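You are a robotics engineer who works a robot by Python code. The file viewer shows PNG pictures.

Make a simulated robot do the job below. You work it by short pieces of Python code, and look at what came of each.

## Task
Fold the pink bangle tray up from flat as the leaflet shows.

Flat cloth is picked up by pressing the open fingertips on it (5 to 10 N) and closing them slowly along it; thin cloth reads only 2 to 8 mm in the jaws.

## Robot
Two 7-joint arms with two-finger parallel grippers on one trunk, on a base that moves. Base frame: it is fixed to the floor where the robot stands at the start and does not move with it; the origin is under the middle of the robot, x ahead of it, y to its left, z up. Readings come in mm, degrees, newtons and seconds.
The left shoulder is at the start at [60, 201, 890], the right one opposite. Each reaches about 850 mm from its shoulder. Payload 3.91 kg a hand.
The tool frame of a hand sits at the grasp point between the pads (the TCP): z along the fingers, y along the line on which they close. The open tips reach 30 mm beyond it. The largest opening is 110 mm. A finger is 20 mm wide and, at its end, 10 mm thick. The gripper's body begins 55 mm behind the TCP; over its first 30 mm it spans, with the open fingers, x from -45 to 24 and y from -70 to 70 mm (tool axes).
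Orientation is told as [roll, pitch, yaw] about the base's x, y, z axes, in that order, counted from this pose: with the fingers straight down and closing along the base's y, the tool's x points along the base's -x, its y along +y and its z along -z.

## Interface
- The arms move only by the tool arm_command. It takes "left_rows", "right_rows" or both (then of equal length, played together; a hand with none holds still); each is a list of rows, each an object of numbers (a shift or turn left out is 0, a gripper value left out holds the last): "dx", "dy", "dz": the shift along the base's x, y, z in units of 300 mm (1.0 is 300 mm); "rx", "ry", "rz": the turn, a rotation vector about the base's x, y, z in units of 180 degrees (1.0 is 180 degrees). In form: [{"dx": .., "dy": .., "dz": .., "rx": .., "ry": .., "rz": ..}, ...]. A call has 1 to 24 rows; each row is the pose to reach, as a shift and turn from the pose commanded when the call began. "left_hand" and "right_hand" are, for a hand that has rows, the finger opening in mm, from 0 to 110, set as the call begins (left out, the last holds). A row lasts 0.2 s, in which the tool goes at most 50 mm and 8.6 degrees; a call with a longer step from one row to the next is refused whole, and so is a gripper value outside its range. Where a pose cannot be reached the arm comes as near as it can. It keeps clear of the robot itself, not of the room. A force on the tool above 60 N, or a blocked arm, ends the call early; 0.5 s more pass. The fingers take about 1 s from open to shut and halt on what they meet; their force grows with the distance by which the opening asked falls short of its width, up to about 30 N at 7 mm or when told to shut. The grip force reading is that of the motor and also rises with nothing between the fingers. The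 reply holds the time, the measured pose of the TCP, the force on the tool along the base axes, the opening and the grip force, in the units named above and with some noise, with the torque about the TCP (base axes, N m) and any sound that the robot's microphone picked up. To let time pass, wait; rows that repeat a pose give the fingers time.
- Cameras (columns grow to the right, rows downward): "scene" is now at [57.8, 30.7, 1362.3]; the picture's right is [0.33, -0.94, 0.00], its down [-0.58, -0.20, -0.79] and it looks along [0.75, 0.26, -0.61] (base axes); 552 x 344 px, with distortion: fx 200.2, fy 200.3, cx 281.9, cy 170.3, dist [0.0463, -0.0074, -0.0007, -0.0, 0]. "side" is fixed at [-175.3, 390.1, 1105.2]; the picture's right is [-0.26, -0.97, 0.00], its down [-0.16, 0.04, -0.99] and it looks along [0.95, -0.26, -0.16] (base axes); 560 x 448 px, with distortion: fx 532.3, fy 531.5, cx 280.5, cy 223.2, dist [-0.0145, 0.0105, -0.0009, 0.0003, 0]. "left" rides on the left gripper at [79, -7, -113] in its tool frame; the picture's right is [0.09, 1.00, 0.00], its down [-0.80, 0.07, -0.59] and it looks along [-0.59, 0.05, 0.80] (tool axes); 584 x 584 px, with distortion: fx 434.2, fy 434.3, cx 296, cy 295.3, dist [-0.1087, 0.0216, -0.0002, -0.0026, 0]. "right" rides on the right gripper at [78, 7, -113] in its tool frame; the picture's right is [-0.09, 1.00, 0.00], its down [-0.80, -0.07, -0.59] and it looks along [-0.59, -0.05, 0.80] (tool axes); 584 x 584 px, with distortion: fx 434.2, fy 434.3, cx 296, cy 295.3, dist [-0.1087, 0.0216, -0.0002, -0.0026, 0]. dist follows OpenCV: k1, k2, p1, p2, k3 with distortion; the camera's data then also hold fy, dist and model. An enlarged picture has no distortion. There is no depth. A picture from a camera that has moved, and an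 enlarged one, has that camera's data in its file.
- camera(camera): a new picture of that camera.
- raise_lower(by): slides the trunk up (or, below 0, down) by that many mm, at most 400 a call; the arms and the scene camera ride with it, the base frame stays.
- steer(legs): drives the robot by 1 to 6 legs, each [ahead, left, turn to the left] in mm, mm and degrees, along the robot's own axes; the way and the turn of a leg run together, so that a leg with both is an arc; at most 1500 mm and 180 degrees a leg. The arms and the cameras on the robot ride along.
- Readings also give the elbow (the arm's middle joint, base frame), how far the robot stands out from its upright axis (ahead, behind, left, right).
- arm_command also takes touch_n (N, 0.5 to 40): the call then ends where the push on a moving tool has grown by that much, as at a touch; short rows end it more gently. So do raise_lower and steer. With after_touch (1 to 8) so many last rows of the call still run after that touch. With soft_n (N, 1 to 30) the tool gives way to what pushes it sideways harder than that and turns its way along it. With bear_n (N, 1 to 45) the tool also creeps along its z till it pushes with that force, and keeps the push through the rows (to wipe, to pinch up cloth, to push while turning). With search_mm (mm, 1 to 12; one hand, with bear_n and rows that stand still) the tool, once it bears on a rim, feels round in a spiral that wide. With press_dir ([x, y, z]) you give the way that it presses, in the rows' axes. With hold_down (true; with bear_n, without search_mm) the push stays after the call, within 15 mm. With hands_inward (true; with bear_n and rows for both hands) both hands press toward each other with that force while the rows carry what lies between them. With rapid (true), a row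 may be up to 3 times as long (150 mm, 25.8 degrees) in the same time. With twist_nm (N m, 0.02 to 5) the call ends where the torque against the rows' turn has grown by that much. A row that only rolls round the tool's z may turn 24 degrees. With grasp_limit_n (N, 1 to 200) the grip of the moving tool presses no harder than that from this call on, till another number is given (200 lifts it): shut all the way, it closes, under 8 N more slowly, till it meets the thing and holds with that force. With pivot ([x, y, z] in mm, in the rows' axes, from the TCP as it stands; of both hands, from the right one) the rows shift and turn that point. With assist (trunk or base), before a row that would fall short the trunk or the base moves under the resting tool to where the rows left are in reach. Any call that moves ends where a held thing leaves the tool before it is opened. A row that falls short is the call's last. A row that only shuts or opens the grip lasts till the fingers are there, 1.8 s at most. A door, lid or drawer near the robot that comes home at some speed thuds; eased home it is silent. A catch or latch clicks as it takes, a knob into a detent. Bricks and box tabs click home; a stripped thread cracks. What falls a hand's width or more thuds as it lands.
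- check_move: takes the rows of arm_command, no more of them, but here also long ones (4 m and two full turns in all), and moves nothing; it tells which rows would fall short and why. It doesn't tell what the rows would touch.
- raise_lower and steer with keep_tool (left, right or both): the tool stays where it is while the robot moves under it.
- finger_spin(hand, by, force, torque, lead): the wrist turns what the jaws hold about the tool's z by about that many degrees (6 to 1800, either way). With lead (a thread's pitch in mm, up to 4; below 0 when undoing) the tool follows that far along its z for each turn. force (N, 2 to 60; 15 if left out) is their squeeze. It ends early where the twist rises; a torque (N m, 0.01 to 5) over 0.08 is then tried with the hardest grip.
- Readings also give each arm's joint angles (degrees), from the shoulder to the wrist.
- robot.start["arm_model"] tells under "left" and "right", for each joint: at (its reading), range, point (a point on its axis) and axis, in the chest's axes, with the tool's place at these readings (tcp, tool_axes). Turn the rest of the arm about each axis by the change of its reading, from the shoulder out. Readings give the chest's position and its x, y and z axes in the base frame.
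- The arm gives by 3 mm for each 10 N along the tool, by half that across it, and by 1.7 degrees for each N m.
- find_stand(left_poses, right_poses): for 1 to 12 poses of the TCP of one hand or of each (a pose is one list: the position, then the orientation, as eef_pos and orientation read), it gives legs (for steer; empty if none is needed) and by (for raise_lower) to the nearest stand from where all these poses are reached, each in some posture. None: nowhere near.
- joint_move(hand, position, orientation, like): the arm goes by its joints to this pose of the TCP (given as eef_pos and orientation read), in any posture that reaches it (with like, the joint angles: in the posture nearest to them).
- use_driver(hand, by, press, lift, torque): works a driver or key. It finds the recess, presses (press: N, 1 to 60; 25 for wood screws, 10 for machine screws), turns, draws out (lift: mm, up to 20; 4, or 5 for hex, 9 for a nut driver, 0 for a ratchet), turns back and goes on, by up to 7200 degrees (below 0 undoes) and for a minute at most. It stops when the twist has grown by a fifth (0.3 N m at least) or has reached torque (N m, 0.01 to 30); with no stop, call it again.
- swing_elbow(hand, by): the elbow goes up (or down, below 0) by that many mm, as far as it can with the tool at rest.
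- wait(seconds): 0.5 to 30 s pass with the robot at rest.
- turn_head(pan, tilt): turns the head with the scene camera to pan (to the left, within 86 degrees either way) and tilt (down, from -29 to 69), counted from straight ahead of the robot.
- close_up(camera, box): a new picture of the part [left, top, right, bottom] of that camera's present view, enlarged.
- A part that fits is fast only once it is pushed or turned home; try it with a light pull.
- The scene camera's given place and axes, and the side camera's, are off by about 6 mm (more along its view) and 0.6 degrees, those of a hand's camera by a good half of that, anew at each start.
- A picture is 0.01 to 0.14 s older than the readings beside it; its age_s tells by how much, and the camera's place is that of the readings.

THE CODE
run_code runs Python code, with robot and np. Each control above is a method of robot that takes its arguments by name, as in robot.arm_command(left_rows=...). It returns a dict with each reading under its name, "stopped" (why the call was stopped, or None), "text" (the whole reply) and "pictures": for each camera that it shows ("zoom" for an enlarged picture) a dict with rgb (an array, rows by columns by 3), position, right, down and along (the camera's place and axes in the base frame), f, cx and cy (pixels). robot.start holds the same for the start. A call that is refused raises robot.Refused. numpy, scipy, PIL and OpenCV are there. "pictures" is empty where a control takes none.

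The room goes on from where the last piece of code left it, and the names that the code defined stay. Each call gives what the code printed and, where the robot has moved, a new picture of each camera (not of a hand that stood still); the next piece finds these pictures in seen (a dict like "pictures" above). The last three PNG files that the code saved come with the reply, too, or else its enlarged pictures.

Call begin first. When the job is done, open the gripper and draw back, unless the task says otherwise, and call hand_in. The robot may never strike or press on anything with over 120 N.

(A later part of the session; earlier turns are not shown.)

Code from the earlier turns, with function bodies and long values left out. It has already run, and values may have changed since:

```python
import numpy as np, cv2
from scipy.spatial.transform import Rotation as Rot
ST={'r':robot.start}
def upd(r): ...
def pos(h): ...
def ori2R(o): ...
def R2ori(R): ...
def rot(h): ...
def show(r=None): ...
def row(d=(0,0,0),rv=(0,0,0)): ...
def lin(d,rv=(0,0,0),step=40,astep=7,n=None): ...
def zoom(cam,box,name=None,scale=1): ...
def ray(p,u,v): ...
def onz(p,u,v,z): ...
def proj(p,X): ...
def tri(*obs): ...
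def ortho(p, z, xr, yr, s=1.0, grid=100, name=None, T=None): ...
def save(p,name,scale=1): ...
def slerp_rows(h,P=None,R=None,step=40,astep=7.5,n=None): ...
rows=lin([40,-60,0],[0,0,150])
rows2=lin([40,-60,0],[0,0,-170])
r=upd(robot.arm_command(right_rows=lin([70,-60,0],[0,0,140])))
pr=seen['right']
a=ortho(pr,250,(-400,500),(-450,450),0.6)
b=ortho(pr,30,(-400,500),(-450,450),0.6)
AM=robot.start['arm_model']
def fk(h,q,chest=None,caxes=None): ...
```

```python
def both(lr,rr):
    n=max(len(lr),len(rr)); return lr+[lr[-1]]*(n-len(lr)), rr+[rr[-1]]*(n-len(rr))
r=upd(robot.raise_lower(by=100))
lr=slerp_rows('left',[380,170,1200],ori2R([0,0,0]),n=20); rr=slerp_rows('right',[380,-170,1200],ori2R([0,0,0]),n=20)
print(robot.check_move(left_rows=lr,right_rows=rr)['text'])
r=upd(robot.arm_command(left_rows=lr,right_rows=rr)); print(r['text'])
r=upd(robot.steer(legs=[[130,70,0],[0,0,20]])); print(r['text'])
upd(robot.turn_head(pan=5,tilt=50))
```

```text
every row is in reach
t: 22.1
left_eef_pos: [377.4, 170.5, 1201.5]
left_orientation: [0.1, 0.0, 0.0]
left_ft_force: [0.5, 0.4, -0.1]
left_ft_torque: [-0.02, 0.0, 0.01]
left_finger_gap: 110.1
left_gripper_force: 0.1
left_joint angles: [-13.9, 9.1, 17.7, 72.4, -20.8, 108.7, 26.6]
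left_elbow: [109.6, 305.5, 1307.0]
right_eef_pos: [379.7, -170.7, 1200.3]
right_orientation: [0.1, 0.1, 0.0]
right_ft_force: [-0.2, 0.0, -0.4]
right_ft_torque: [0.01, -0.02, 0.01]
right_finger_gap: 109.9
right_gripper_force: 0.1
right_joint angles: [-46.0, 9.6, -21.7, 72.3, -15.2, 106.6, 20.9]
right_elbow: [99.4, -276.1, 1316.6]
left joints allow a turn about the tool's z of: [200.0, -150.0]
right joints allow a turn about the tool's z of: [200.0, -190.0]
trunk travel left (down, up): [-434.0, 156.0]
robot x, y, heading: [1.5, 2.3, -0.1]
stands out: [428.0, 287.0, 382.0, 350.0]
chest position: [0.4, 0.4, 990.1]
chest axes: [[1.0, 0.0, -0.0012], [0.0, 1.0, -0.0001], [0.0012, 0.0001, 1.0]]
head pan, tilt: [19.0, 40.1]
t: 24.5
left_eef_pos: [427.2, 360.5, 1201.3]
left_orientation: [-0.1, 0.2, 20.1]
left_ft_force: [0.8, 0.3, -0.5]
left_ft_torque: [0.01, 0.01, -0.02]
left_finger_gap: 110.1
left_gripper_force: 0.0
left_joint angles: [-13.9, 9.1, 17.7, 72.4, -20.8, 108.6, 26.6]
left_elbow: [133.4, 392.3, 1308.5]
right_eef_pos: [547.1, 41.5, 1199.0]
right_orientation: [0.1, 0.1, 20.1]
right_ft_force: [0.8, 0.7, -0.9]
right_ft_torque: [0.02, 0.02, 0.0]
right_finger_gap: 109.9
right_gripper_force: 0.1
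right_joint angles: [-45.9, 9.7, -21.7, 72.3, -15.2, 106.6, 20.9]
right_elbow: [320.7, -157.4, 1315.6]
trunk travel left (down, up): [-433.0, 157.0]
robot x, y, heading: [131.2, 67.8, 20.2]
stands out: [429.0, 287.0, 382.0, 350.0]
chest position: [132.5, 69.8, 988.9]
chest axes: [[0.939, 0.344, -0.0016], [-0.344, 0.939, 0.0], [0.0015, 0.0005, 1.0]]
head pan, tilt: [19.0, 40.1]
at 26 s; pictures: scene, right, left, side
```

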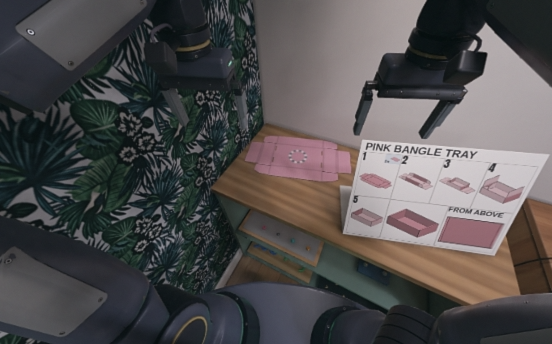

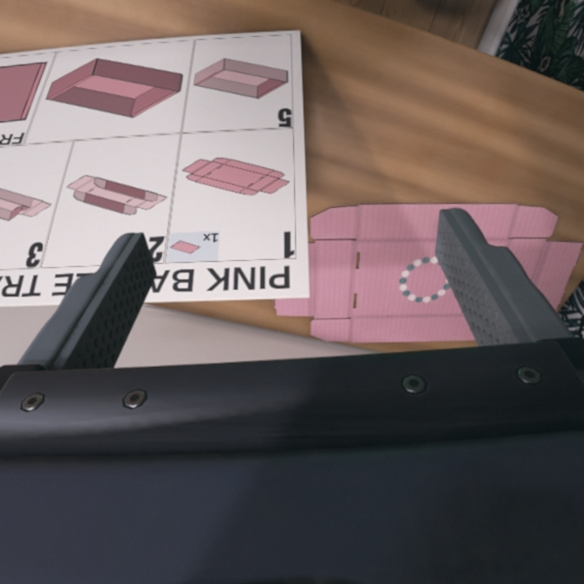

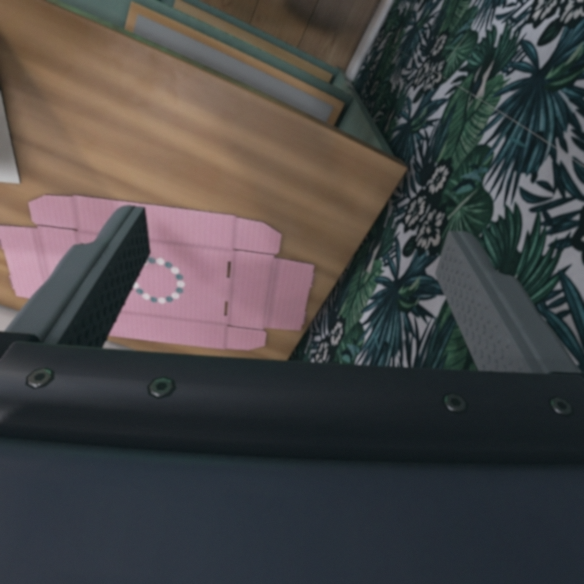

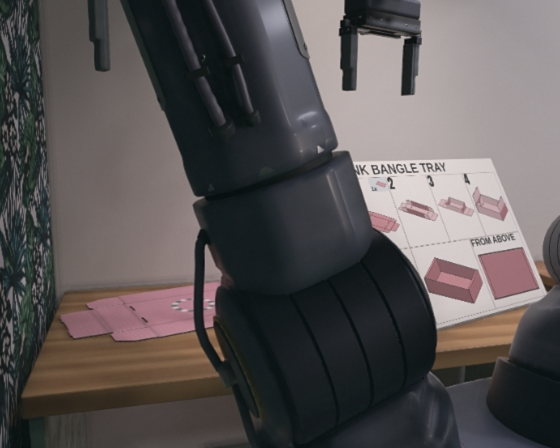

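```python
print('leafTL',tri((seen['right'],309,298),(seen['scene'],361,139)))
print('leafBL',tri((seen['right'],300,31),(seen['scene'],343,234)))
print('basecorner',tri((seen['left'],20,182),(seen['scene'],341,186)))
print('tableFL',tri((seen['left'],406,165),(seen['scene'],210,184),(seen['side'],22,395)))
def go(h,P=None,o=None,gap=None,step=40,astep=7.5,n=None,hold=0,**kw):
    R=None if o is None else (o if np.shape(o)==(3,3) else ori2R(o))
    rows=slerp_rows(h,P,R,step,astep,n); rows+= [rows[-1]]*hold
    a={h+'_rows':rows}
    if gap is not None: a[h+'_hand']=gap
    r=upd(robot.arm_command(**a,**kw))
    if r.get('stopped'): print('STOP',r['stopped'])
    return r
r=go('right',[480,-10,1220]); show()
r=go('left',[640,270,1080],[0,0,18]); print(r['text'])
pl=robot.camera(camera='left')['pictures']['left']
ortho(pl,793,(580,980),(30,570),2,grid=50,name='a.png')
```

```text
leafTL (array([ 635.6,   73.7, 1084.1]), [2.8, 2.8])
leafBL (array([502.7,  29. , 804.5]), [4.5, 4.5])
basecorner (array([704. ,  78.7, 777.2]), [4.6, 4.6])
tableFL (array([467.1, 532.3, 807.3]), [10.0, 13.1, 4.9])
left [426.9, 360.0, 1201.6] [0.0, 0.1, 20.1] F [-0.8, 0.2, -0.5] T [0.01, 0.01, 0.0] gap 110.1 gf 0.1
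right [479.5, -9.0, 1222.2] [0.2, -0.1, 20.0] F [1.1, -0.3, -0.4] T [-0.03, -0.02, -0.03] gap 109.9 gf 0.1
stopped: None t 26.8
t: 29.1
left_eef_pos: [638.0, 270.1, 1079.7]
left_orientation: [0.1, 0.0, 18.2]
left_ft_force: [0.1, -0.2, -0.2]
left_ft_torque: [-0.01, 0.01, 0.03]
left_finger_gap: 110.1
left_gripper_force: 0.1
left_joint angles: [-23.5, 47.4, 15.8, 46.2, -28.3, 98.8, 32.0]
left_elbow: [338.3, 341.8, 1238.1]
right_eef_pos: [480.2, -10.5, 1221.7]
right_orientation: [0.3, 0.1, 20.1]
right_ft_force: [0.2, -1.0, 0.4]
right_ft_torque: [0.0, 0.04, 0.01]
right_finger_gap: 109.9
right_gripper_force: 0.1
right_joint angles: [-51.2, -3.3, -16.7, 79.9, -18.8, 113.7, 28.6]
right_elbow: [288.9, -223.3, 1301.4]
left joints allow a turn about the tool's z of: [210.0, -150.0]
trunk travel left (down, up): [-433.0, 157.0]
robot x, y, heading: [131.2, 67.8, 20.2]
stands out: [598.0, 287.0, 293.0, 411.0]
chest position: [132.7, 69.4, 988.9]
chest axes: [[0.9393, 0.3431, -0.0016], [-0.3431, 0.9393, 0.0005], [0.0017, 0.0001, 1.0]]
head pan, tilt: [4.9, 50.0]
at 29 s; pictures: scene, right, left, side, a.png
```

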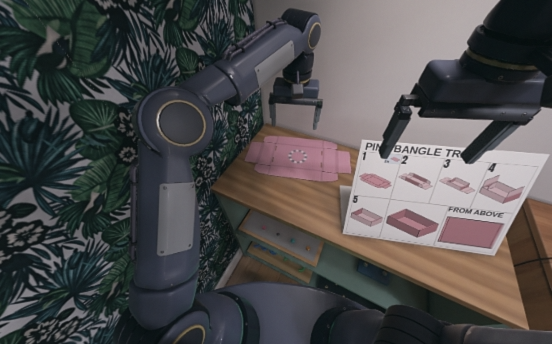

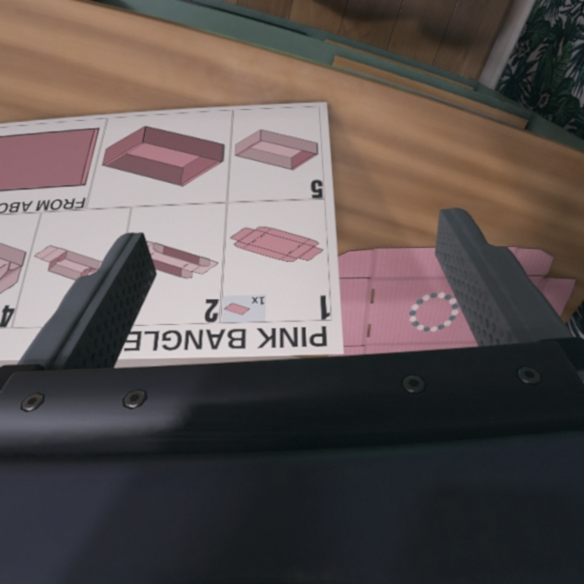

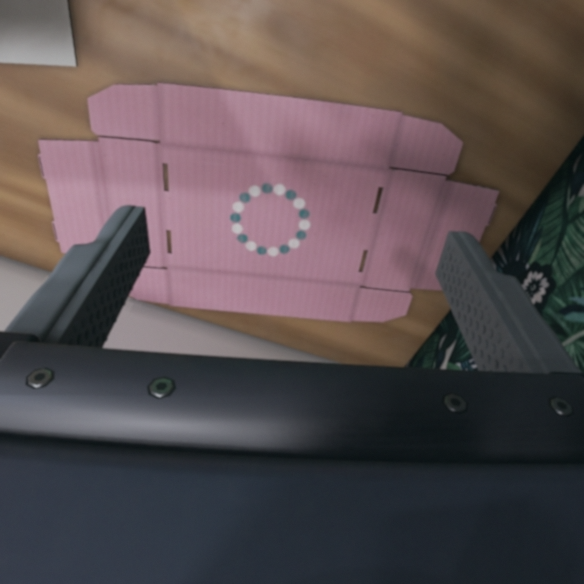

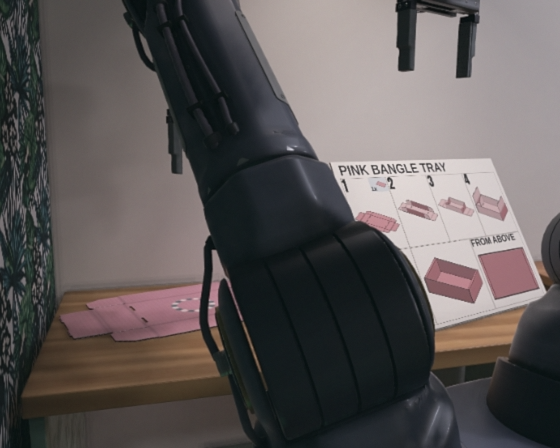

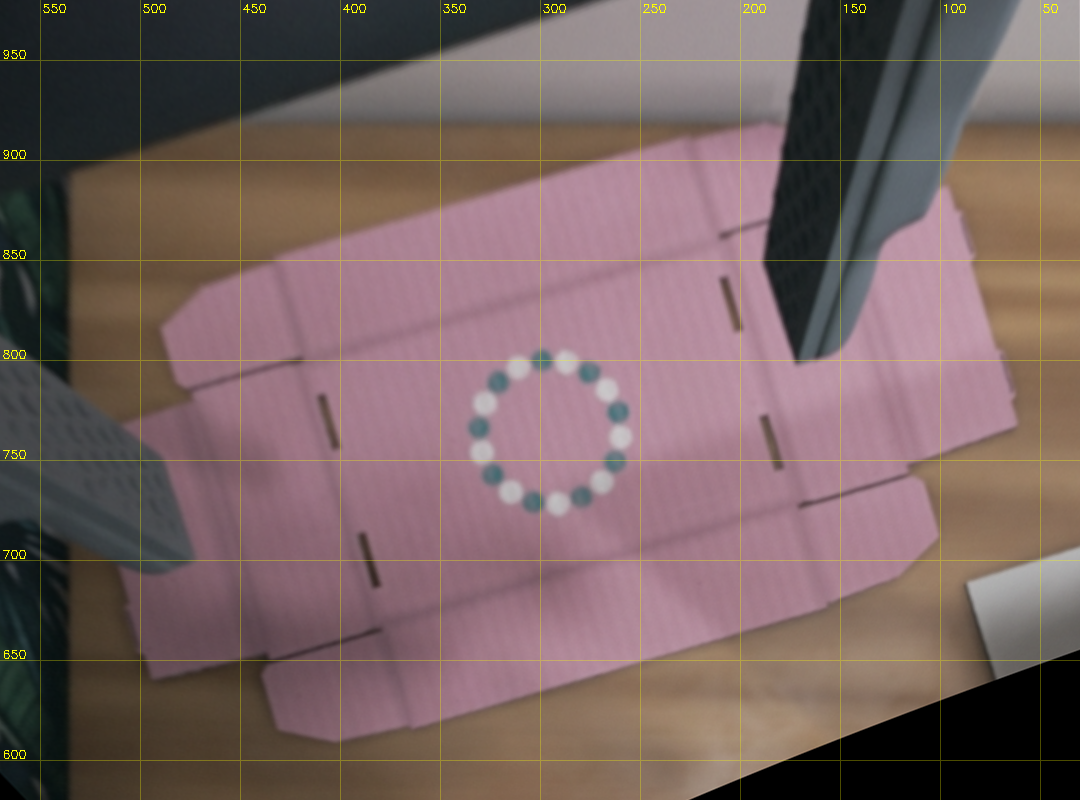

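```python
rows=slerp_rows('left',[755,293,880],ori2R([0,0,16]))
print(robot.check_move(left_rows=rows+[row(np.array([755,293,815])-pos('left'),[0,0,-2])])['text'])
r=go('left',[755,293,880],[0,0,16],gap=110); print(r['text'])
pl2=robot.camera(camera='left')['pictures']['left']
save(zoom('scene',[240,110,360,200]),'a.png',2)
```

```text
every row is in reach
t: 30.8
left_eef_pos: [758.7, 291.5, 879.6]
left_orientation: [0.1, 0.0, 15.7]
left_ft_force: [0.7, 0.5, -0.3]
left_ft_torque: [0.0, 0.01, 0.03]
left_finger_gap: 110.1
left_gripper_force: 0.0
left_joint angles: [-19.2, 81.3, 11.9, 14.7, -30.4, 91.9, 18.6]
left_elbow: [442.9, 305.8, 1076.6]
right_eef_pos: [480.3, -10.7, 1221.7]
right_orientation: [0.3, 0.1, 20.1]
right_ft_force: [-0.7, -0.5, -0.3]
right_ft_torque: [0.02, 0.01, -0.01]
right_finger_gap: 109.9
right_gripper_force: 0.1
right_joint angles: [-51.3, -3.4, -16.6, 80.0, -18.9, 113.8, 28.7]
right_elbow: [288.9, -225.3, 1300.1]
left joints allow a turn about the tool's z of: [190.0, -150.0]
trunk travel left (down, up): [-433.0, 157.0]
robot x, y, heading: [131.2, 67.9, 20.2]
stands out: [714.0, 287.0, 290.0, 412.0]
chest position: [133.5, 71.1, 987.9]
chest axes: [[0.9393, 0.3432, -0.0021], [-0.3432, 0.9393, 0.0008], [0.0022, 0.0, 1.0]]
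head pan, tilt: [4.9, 50.0]
at 31 s; pictures: scene, left, side, a.png
```

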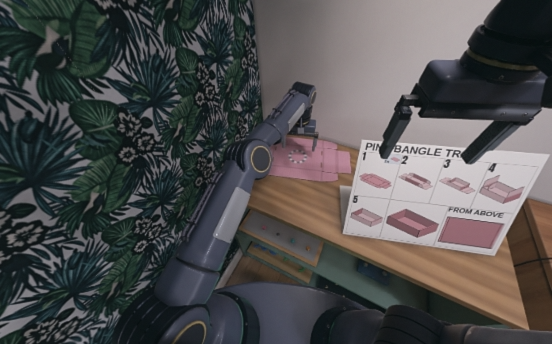

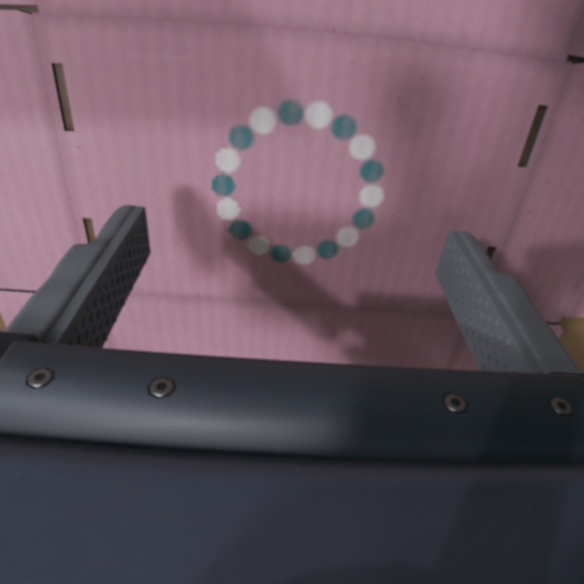

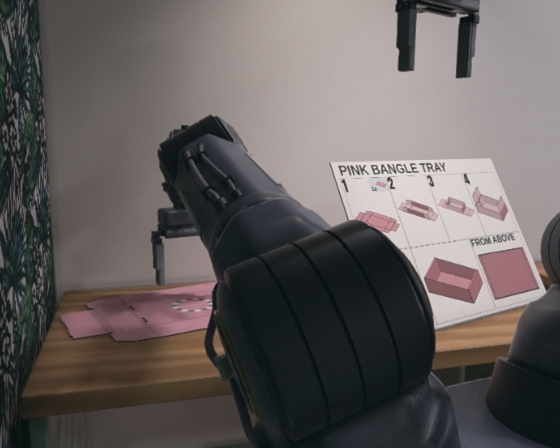

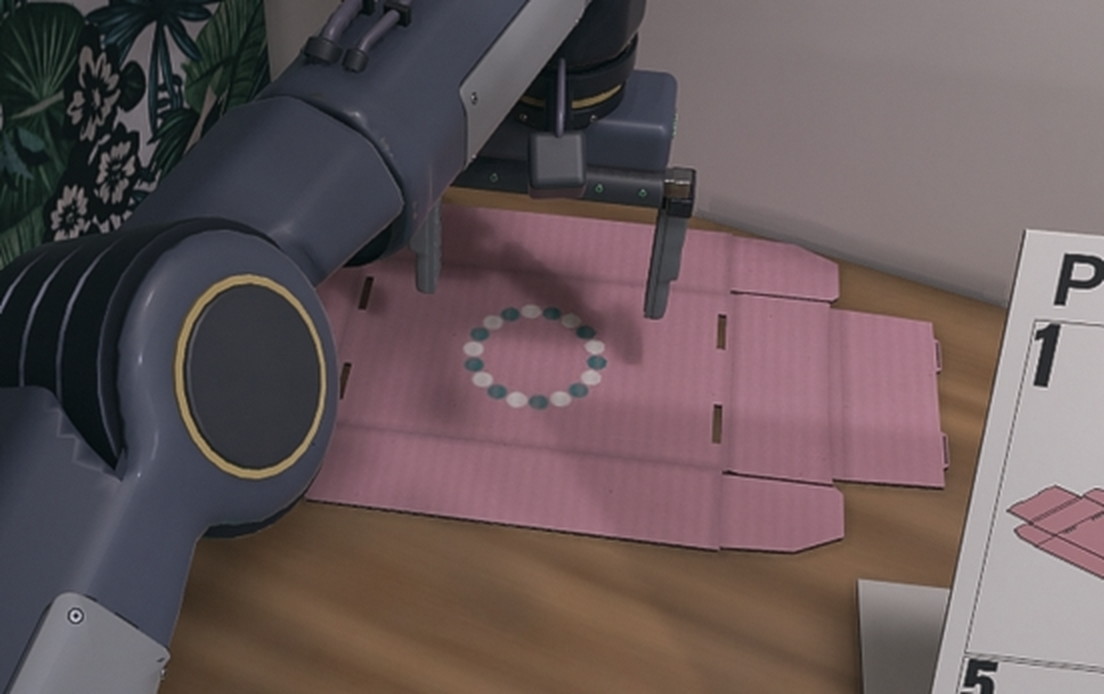

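```python
print(tri((pl,270,220),(pl2,298,186)))
print(tri((pl,166,177),(pl2,63,97)))
print(tri((pl,378,200),(pl2,532,136)))
r=go('left',pos('left')+[0,0,-35],None)
r=upd(robot.arm_command(left_rows=lin([0,0,-40],n=20),touch_n=3)); print(r['text'])
r=upd(robot.wait(seconds=0.5)); show()
```

```text
(array([752.7, 292.4, 814.3]), [0.2, 0.2])
(array([753.8, 186.6, 803. ]), [0.1, 0.1])
(array([695.8, 381.8, 805. ]), [0.1, 0.1])
t: 33.6
left_eef_pos: [757.9, 293.4, 832.1]
left_orientation: [0.1, 0.0, 15.7]
left_ft_force: [0.5, -0.3, -0.3]
left_ft_torque: [-0.03, -0.02, -0.02]
left_finger_gap: 110.1
left_gripper_force: 0.0
left_joint angles: [-17.2, 82.1, 11.4, 21.3, -30.3, 84.8, 20.1]
left_elbow: [446.1, 318.7, 1068.4]
right_eef_pos: [480.4, -10.6, 1221.6]
right_orientation: [0.3, 0.1, 20.1]
right_ft_force: [-0.3, -0.8, 0.0]
right_ft_torque: [-0.03, 0.0, -0.02]
right_finger_gap: 109.9
right_gripper_force: 0.1
right_joint angles: [-51.3, -3.4, -16.6, 79.9, -18.9, 113.8, 28.7]
right_elbow: [291.7, -223.2, 1302.5]
left joints allow a turn about the tool's z of: [190.0, -150.0]
trunk travel left (down, up): [-433.0, 157.0]
robot x, y, heading: [131.2, 67.9, 20.2]
stands out: [714.0, 287.0, 289.0, 411.0]
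chest position: [133.4, 71.2, 987.8]
chest axes: [[0.9393, 0.3431, -0.002], [-0.3431, 0.9393, 0.0007], [0.0021, 0.0, 1.0]]
head pan, tilt: [4.9, 50.0]
stopped in row 9 (left hand): the force on the tool changed by as much as was asked; the commanded pose now lies on the row's line, as far along as the tool got
left [757.9, 293.3, 832.2] [0.1, -0.1, 15.7] F [0.4, 0.2, 0.5] T [0.02, 0.01, 0.05] gap 110.1 gf 0.0
right [480.4, -10.6, 1221.7] [0.3, 0.1, 20.1] F [-0.4, 0.2, 0.0] T [-0.02, -0.01, 0.01] gap 109.9 gf 0.1
stopped: None t 34.1
at 34 s; pictures: scene, left, side
```

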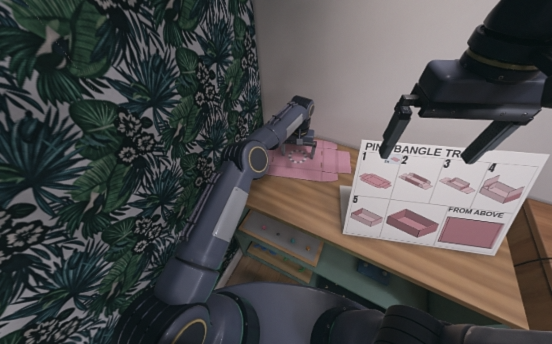

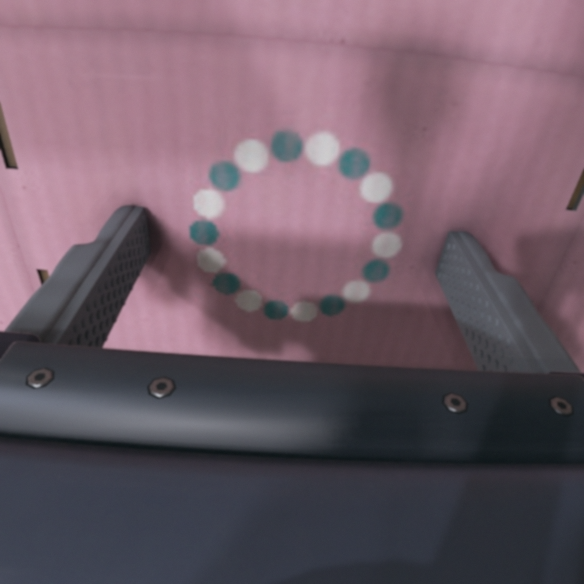

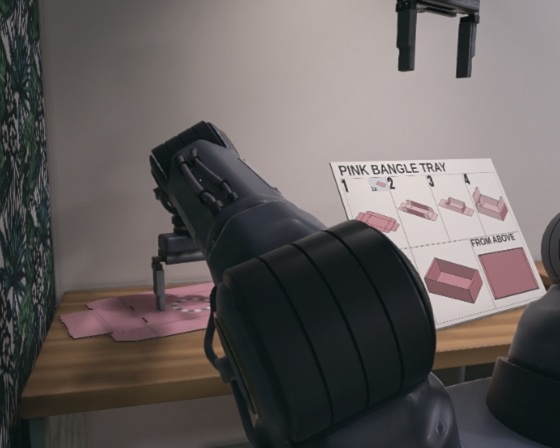

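```python
ZB=802.0
def slotfit(p,uvs,z=ZB):
    P=np.array([onz(p,u,v,z) for u,v in uvs]); print(P); c=P.mean(0)
    return P,c
P,c=slotfit(pl,[(166,177),(169,241.5),(378,200),(363,261)])
ax=(P[2]+P[3]-P[0]-P[1])/2; print(c,np.linalg.norm(ax),np.degrees(np.arctan2(ax[1],ax[0])))
def TB(c,phi):
    # blank frame: X=u along the long axis (direction phi), Y=v
    Rm=Rot.from_euler('z',phi,degrees=True).as_matrix()
    return lambda P: np.atleast_2d(P)@Rm.T+np.array([c[0],c[1],0])
phi0=np.degrees(np.arctan2(ax[1],ax[0]))
im=ortho(pl,ZB,(-135,135),(-240,240),2.6,grid=20,T=TB(c,phi0-90),name='a.png')
print(onz(pl,76,65,800), onz(pl,410,365,799), onz(pl,584,138,799))
```

```text
[[754.4 186.4 802. ]
 [822.2 205.9 802. ]
 [696.8 383.  802. ]
 [764.8 402.6 802. ]]
[759.6 294.5 802. ] 204.83000148292987 106.28315587985482
[685.9  89.8 800. ] [882.7 537.1 799. ] [560.1 534.3 799. ]
at 34 s; pictures: a.png
```

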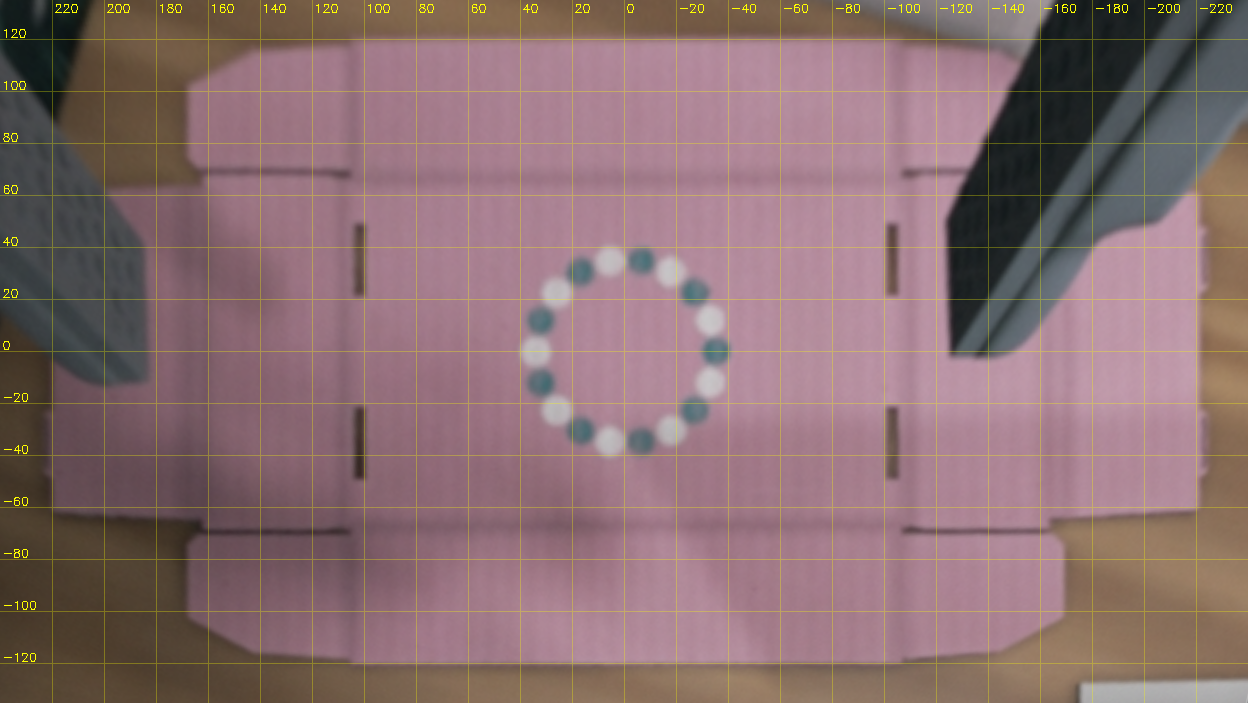

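```python
q=[(0,120),(106,120),(144,116),(168.5,102),(168.5,70),(163,68),(163,64),(220.5,62),(220.5,48),(224,47),(224,0)]
half=q+[(u,-v) for u,v in q[::-1]]; OUT=np.array(half+[(-u,v) for u,v in half[::-1]],float)
OUTd=np.vstack([np.linspace(OUT[i],OUT[(i+1)%len(OUT)],12) for i in range(len(OUT))])
leaf=np.array([(686,90),(503,30),(635,-395),(818,-335)],np.float32)
def clear(c,phi):
    a=np.radians(phi); P=OUTd@np.array([[np.cos(a),np.sin(a)],[-np.sin(a),np.cos(a)]])+np.array(c[:2])
    dl=min(-cv2.pointPolygonTest(leaf,(float(x),float(y)),True) for x,y in P[P[:,1]<260])
    return 540-P[:,1].max(), 922-P[:,0].max(), dl
c0=c[:2].copy()
print(clear(c0,phi0))
for d,cc in [(0,(750,295)),(10,(735,300)),(20,(722,305)),(30,(705,305)),(45,(680,305)),(60,(655,300)),(75,(630,295)),(94,(615,290))]:
    print(d,cc,np.round(clear(cc,phi0+d)))
```

```text
(np.float64(16.48916010183632), np.float64(10.725234663917263), 26.082384749121296)
0 (750, 295) [16. 20. 20.]
10 (735, 300) [15. 19. 29.]
20 (722, 305) [21. 18. 41.]
30 (705, 305) [38. 15. 51.]
45 (680, 305) [64. 19. 66.]
60 (655, 300) [93. 38. 77.]
75 (630, 295) [123.  67.  86.]
94 (615, 290) [91. 79. 88.]
at 34 s; pictures: none, as the robot has not moved
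```

```python
rows=[row()]*3+lin([-10,0,0],n=3)+[row(np.array([-10,0,0])+np.array([-28,9,0])*t,[0,0,20*t]) for t in np.linspace(0.1,1,10)]
r=upd(robot.arm_command(left_rows=rows,bear_n=8)); print(r['text'][-400:]); show()
save(zoom('scene',[220,110,360,210]),'a.png',2)
```

```text
8, 113.7, 28.6]
right_elbow: [289.3, -225.9, 1299.5]
left joints allow a turn about the tool's z of: [220.0, -140.0]
trunk travel left (down, up): [-433.0, 157.0]
robot x, y, heading: [131.2, 67.9, 20.2]
stands out: [683.0, 287.0, 288.0, 411.0]
chest position: [133.1, 71.0, 987.9]
chest axes: [[0.9393, 0.3431, -0.0016], [-0.3431, 0.9393, 0.0008], [0.0018, -0.0002, 1.0]]
head pan, tilt: [4.9, 50.0]
left [720.9, 301.4, 833.0] [-0.1, -0.1, 35.6] F [2.1, -0.3, 8.7] T [0.11, 0.06, -0.33] gap 109.4 gf 0.0
right [480.3, -10.7, 1221.6] [0.3, 0.1, 20.1] F [0.5, 0.3, 0.1] T [0.01, 0.03, 0.03] gap 109.9 gf 0.1
stopped: None t 37.8
at 38 s; pictures: scene, left, side, a.png
```

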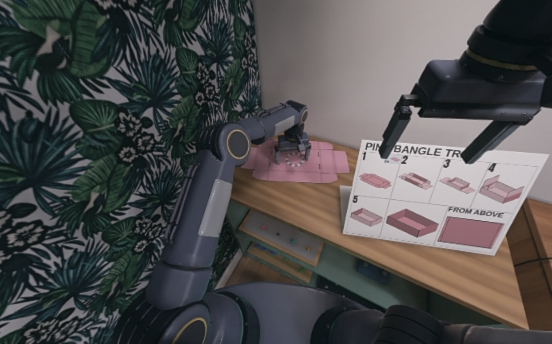

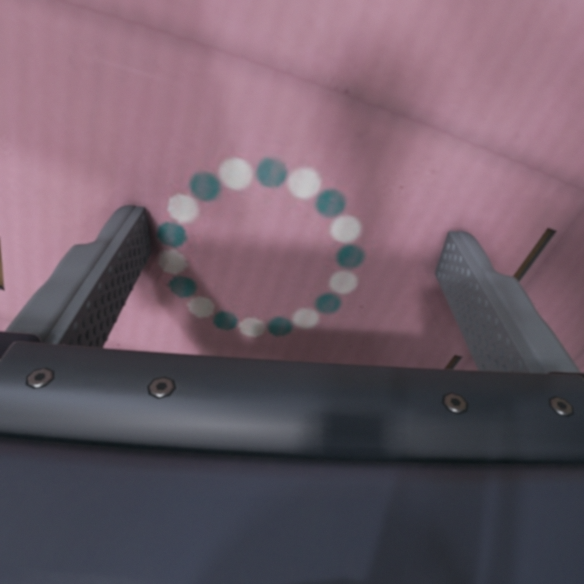

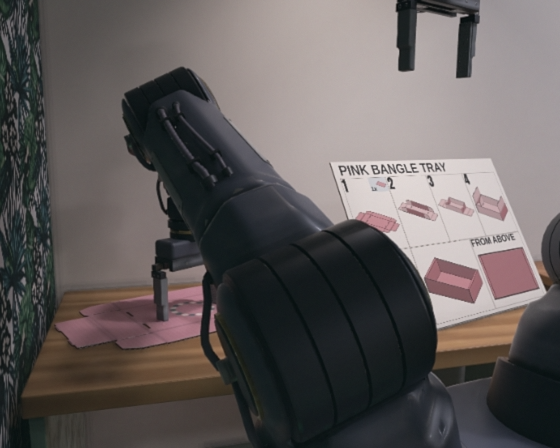

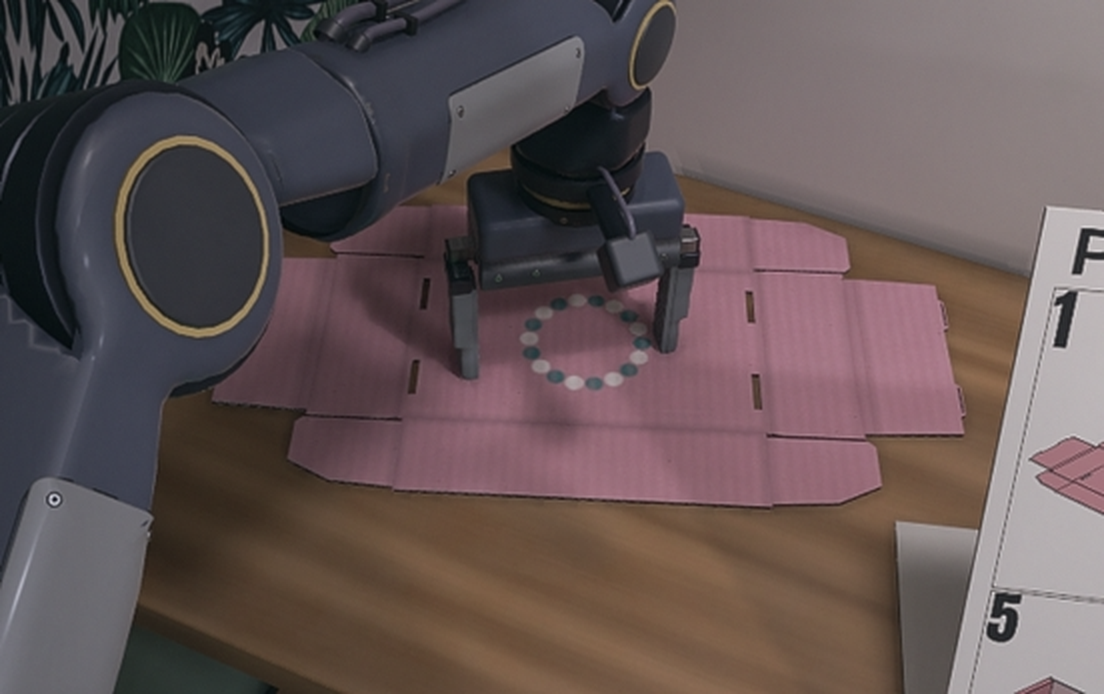

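```python
r=go('left',pos('left')+[0,0,50])
r=go('left',[690,350,930],[0,0,-71]); show(); print(r['left_elbow'])
pl=robot.camera(camera='left')['pictures']['left']
ortho(pl,ZB,(550,930),(30,570),2,grid=50,name='a.png')
```

```text
left [690.7, 349.5, 929.6] [-0.4, -0.1, -71.0] F [-0.3, -0.4, 0.2] T [-0.02, 0.02, 0.03] gap 110.1 gf 0.1
right [480.2, -10.3, 1221.7] [0.3, 0.1, 20.1] F [-0.2, 0.3, 0.0] T [0.01, -0.02, 0.01] gap 109.9 gf 0.1
stopped: None t 42.5
[384.6, 402.5, 1163.5]
at 43 s; pictures: scene, left, side, a.png
```

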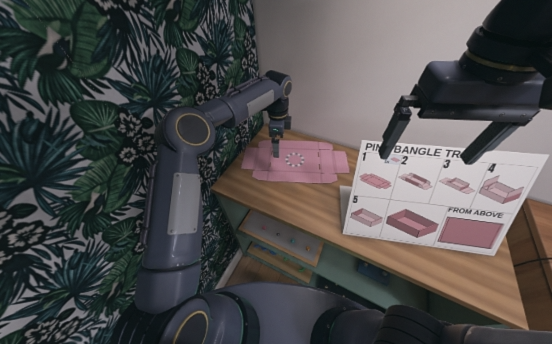

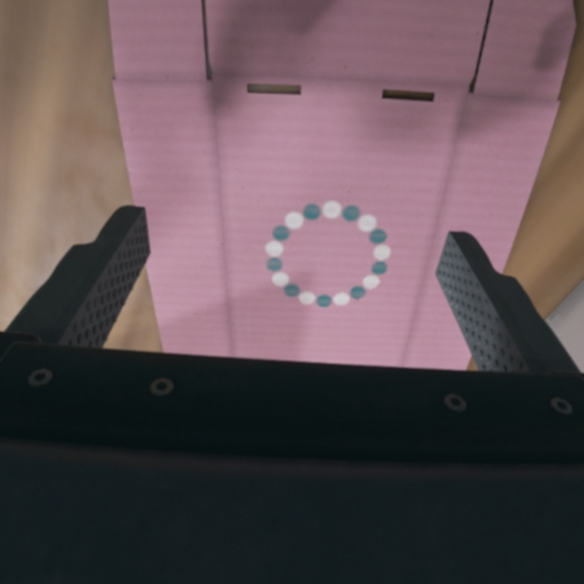

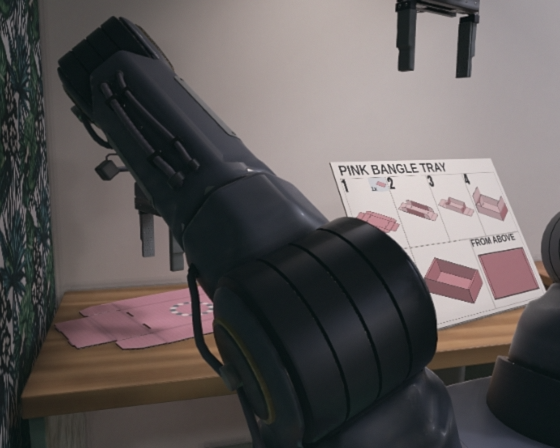

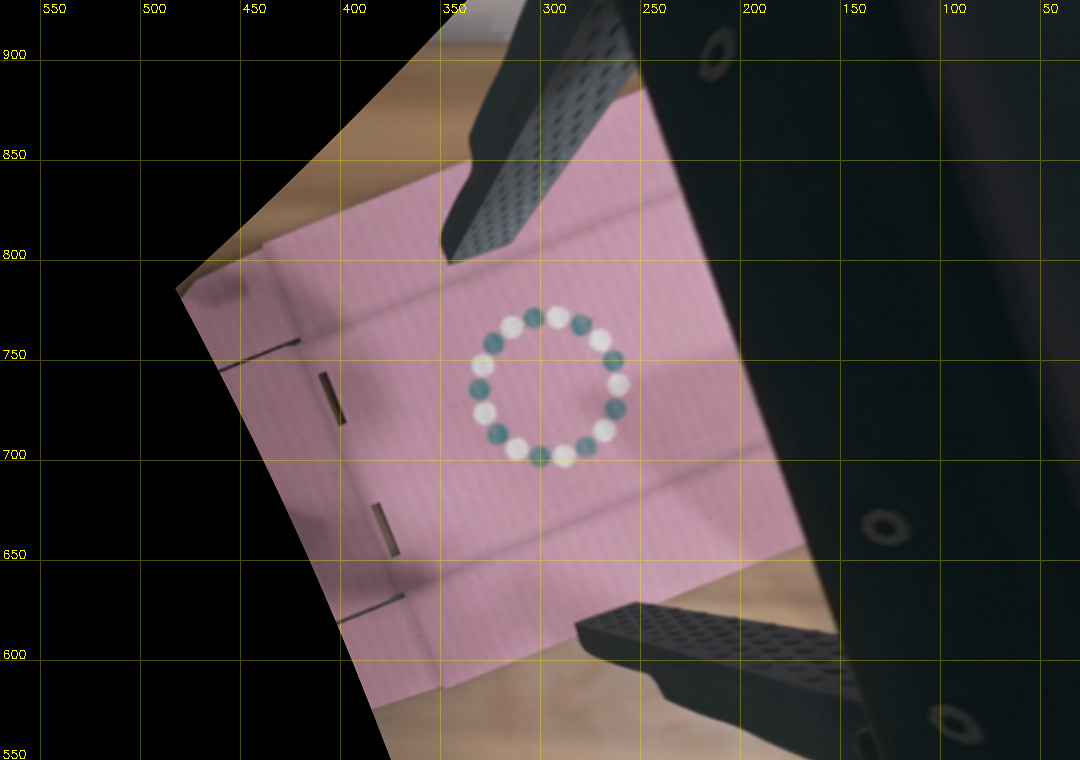

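```python
def U(phi): a=np.radians(phi); return np.array([np.cos(a),np.sin(a),0])
def V(phi): return U(phi+90)
cB=np.array([736.5,295.5,0]); phiB=112.0
uo=94
P=cB+uo*U(phiB); 
r=go('left',[P[0],P[1],838],[0,0,phiB-180],gap=108)
def drag(h,c0,p0,wps,uo,vo=0,N=5,n=8):
    rows=[row()]*3; base=np.array(c0)+uo*U(p0)+vo*V(p0); cprev,pprev=np.array(c0,float),p0
    for cc,pp in wps:
        cc=np.array([cc[0],cc[1],0.])
        for t in np.linspace(1/n,1,n):
            ci=cprev+(cc-cprev)*t; pi=pprev+(pp-pprev)*t
            rows.append(row(ci+uo*U(pi)+vo*V(pi)-base,[0,0,pi-p0]))
        cprev,pprev=cc,pp
    return upd(robot.arm_command(**{h+'_rows':rows},bear_n=N))
r=upd(robot.arm_command(left_rows=lin([0,0,-10],n=8),touch_n=2)); show()
pa=robot.camera(camera='left')['pictures']['left']
r=drag('left',cB,phiB,[((715,303),128)],uo,n=12); show(); print(r['left_elbow'])
save(pa,'b.png')
save(zoom('scene',[220,110,360,210]),'a.png',2)
```

```text
left [701.0, 383.3, 833.3] [0.3, 0.2, -68.3] F [-0.4, 0.5, 0.5] T [-0.04, 0.06, 0.01] gap 110.1 gf 0.0
right [480.2, -10.2, 1221.7] [0.3, 0.1, 20.1] F [-0.3, -0.7, 0.7] T [0.0, 0.01, 0.02] gap 109.9 gf 0.1
stopped: stopped in row 6 (left hand): the force on the tool changed by as much as was asked; the commanded pose now lies on the row's line, as far along as the tool got t 45.3
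left [657.7, 377.2, 832.7] [0.0, -0.1, -52.1] F [1.5, 0.6, 5.2] T [0.02, -0.09, -0.07] gap 110.0 gf 0.1
right [480.2, -10.2, 1221.7] [0.3, 0.1, 20.1] F [0.1, 0.0, 0.2] T [-0.01, 0.0, -0.01] gap 109.9 gf 0.1
stopped: None t 48.7
[370.7, 428.0, 1155.7]
at 49 s; pictures: scene, left, side, b.png, a.png
```

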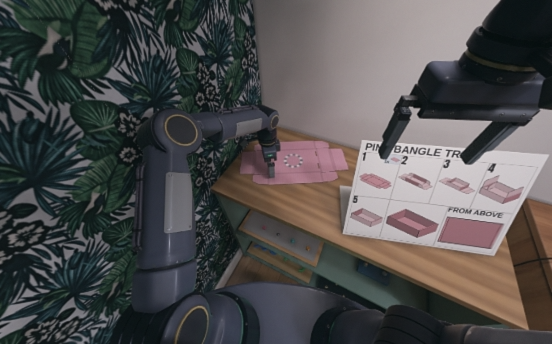

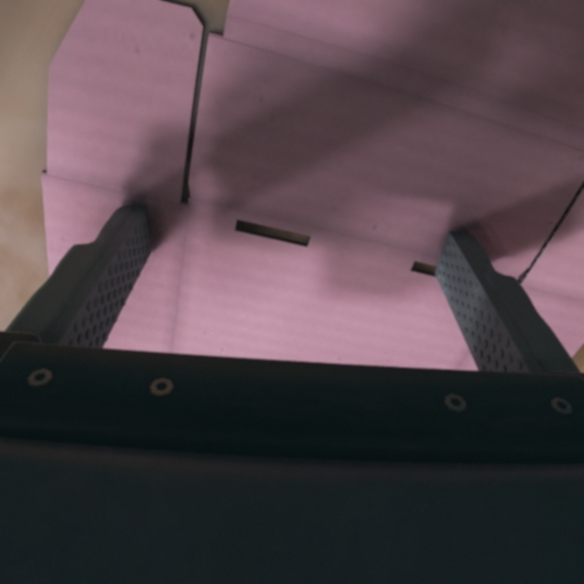

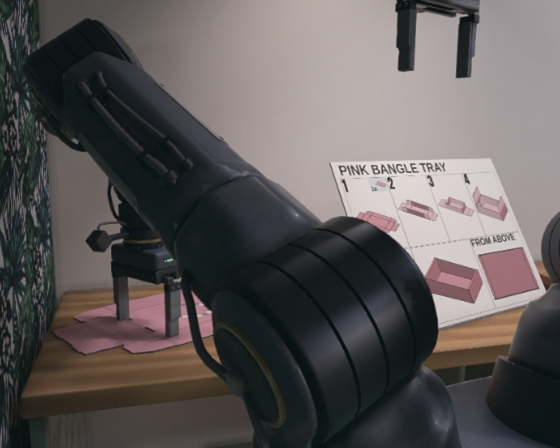

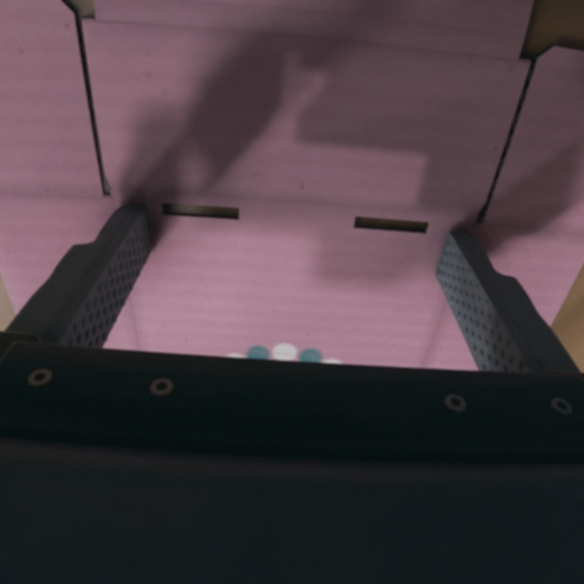

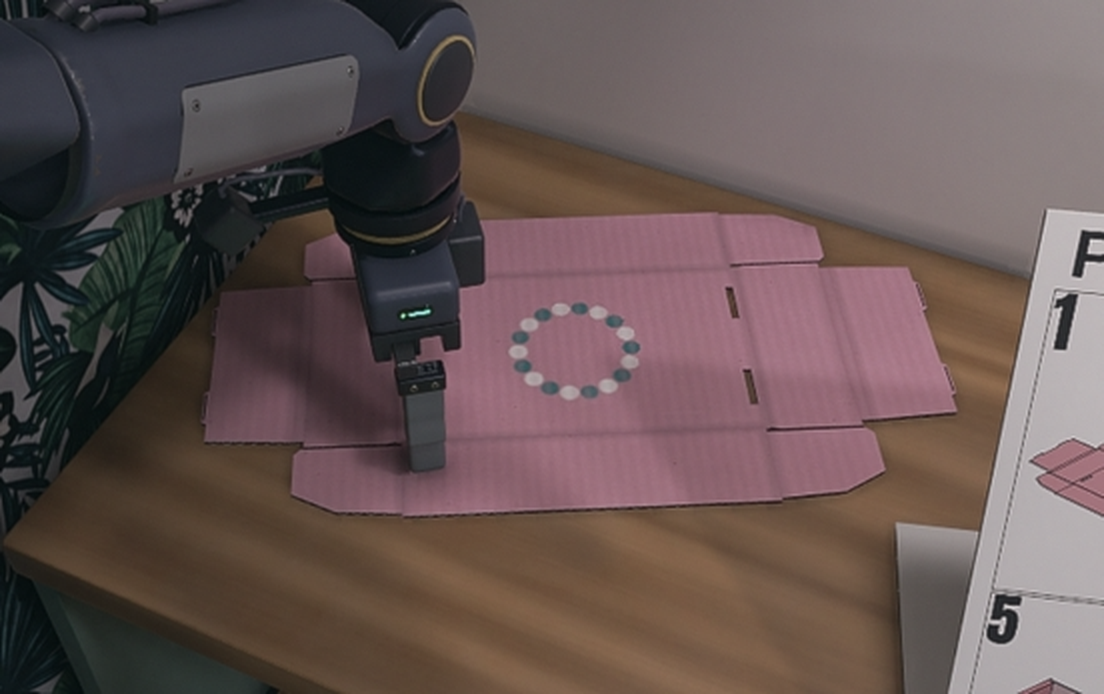

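```python
r=go('left',pos('left')+[0,0,50])
r=go('left',[700,340,940],[0,0,-62]); show(); print(r['left_elbow'])
pl=robot.camera(camera='left')['pictures']['left']
ortho(pl,ZB,(550,930),(30,570),2,grid=50,name='a.png')
```

```text
left [699.8, 338.9, 940.4] [0.1, -0.1, -61.9] F [0.5, 0.6, 0.4] T [-0.02, 0.01, -0.02] gap 110.1 gf 0.2
right [480.2, -10.3, 1221.7] [0.3, 0.1, 20.1] F [-0.2, -0.3, 0.7] T [-0.02, 0.03, -0.01] gap 109.9 gf 0.1
stopped: None t 50.6
[393.6, 385.2, 1163.4]
at 51 s; pictures: scene, left, side, a.png
```

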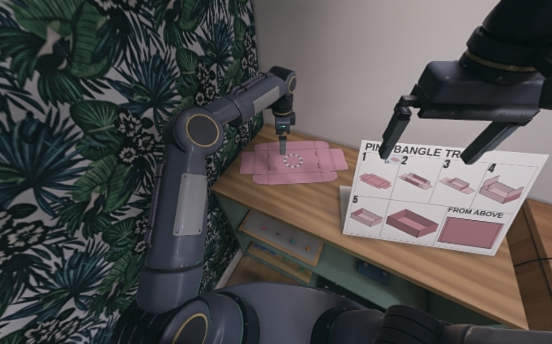

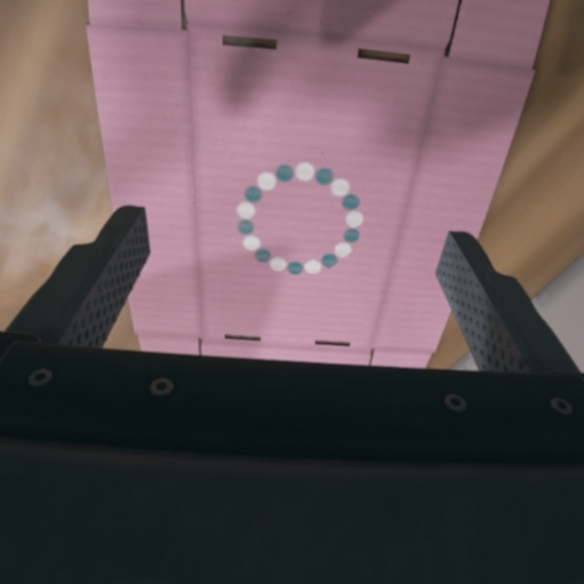

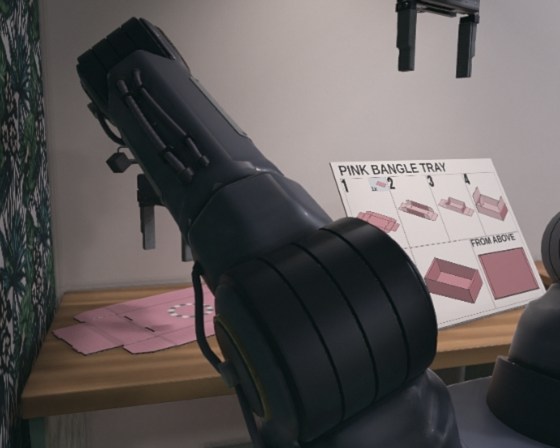

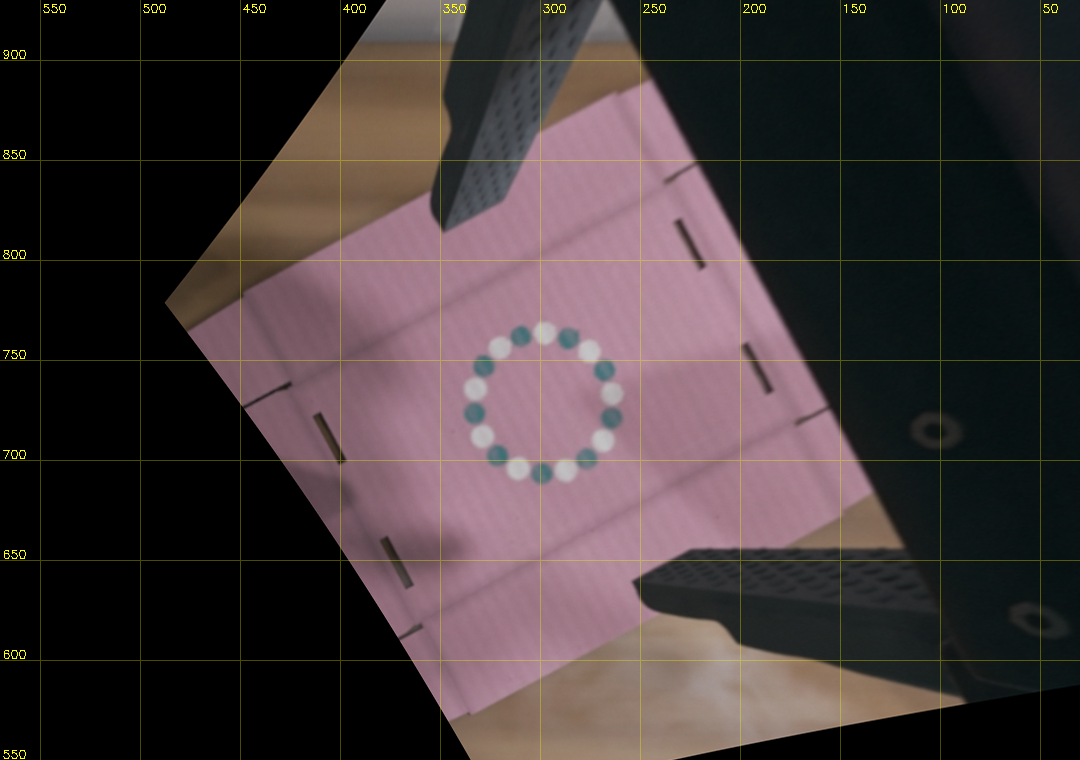

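```python
cB=np.array([728.5,298.5,0]); phiB=118.3
def W(u,v,z=0): return cB+u*U(phiB)+v*V(phiB)+np.array([0,0,z])
LBL=np.array([503,30,800.]); LTL=np.array([634,76,1088.]); Ldir=np.array([0.30,-0.954,0])
LP=np.array([LBL+(LTL-LBL)*a+Ldir*b for a in np.linspace(0,1,16) for b in np.linspace(0,440,23)])
def bodypts(h,q=None):
    t,Rt,pts,axs=fk(h,q if q is not None else ST['r'][h+'_joint angles'])
    S=[]
    for a,b,rad in ((pts[1],pts[3],62),(pts[3],pts[5],55),(pts[5],t-Rt[:,2]*120,50)):
        for s in np.linspace(0,1,8): S.append((*(a+(b-a)*s),rad))
    S.append((*pts[3],70))
    for loc,rad in (((85,0,-120),25),((-10,50,-85),38),((-10,-50,-85),38),((-10,0,-85),40)):
        S.append((*(t+Rt@np.array(loc,float)),rad))
    return np.array(S)
def clr():
    o={}
    B={h:bodypts(h) for h in ('left','right')}
    for h,S in B.items():
        o[h]=dict(wall=round(float((542-S[:,1]-S[:,3]).min())),back=round(float((920-S[:,0]-S[:,3]).min())),leaf=round(float((np.linalg.norm(S[:,None,:3]-LP[None],axis=2)-S[:,3:4]).min())))
    A,C=B['left'],B['right']
    o['hands']=round(float((np.linalg.norm(A[:,None,:3]-C[None,:,:3],axis=2)-A[:,3:4]-C[None,:,3]).min()))
    print(o,'elbows',ST['r']['left_elbow'],ST['r']['right_elbow'])
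def tcp_for_tip(tip,R,loc=(0,0,30)): return np.array(tip,float)-R@np.array(loc,float)
RL=ori2R([0,-20,phiB-180])
r=go('left',tcp_for_tip(W(60,-8,ZB+25),RL),RL,gap=60); show(); clr()
RR=ori2R([0,0,phiB])
r=go('right',[570,130,1200],[0,0,70]); clr()
r=go('right',W(-55,85,1060),RR); show(); clr()
```

```text
left [703.2, 365.1, 856.1] [0.0, -19.6, -61.7] F [0.0, -0.8, 0.3] T [0.08, 0.02, -0.03] gap 59.5 gf 0.0
right [480.2, -10.0, 1221.8] [0.3, 0.1, 20.1] F [1.1, -0.2, -1.0] T [0.01, 0.01, 0.0] gap 109.9 gf 0.0
stopped: None t 51.7
{'left': {'wall': 13, 'back': 145, 'leaf': 269}, 'right': {'wall': 465, 'back': 376, 'leaf': 234}, 'hands': 279} elbows [368.3, 458.1, 1131.5] [290.8, -225.4, 1298.4]
{'left': {'wall': 13, 'back': 146, 'leaf': 269}, 'right': {'wall': 349, 'back': 263, 'leaf': 164}, 'hands': 252} elbows [367.1, 456.2, 1130.5] [356.9, -87.0, 1313.0]
left [701.3, 365.9, 855.2] [-0.1, -19.5, -61.7] F [1.3, 1.6, -0.4] T [0.0, 0.0, 0.0] gap 59.5 gf 0.1
right [678.8, 210.2, 1061.0] [-0.2, -0.1, 118.3] F [-1.1, -0.5, -0.2] T [0.01, -0.01, 0.02] gap 109.9 gf 0.0
stopped: None t 55.6
{'left': {'wall': 13, 'back': 146, 'leaf': 269}, 'right': {'wall': 263, 'back': 164, 'leaf': 93}, 'hands': 121} elbows [367.1, 456.2, 1130.5] [450.5, -7.3, 1251.3]
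at 56 s; pictures: scene, right, left, side
```

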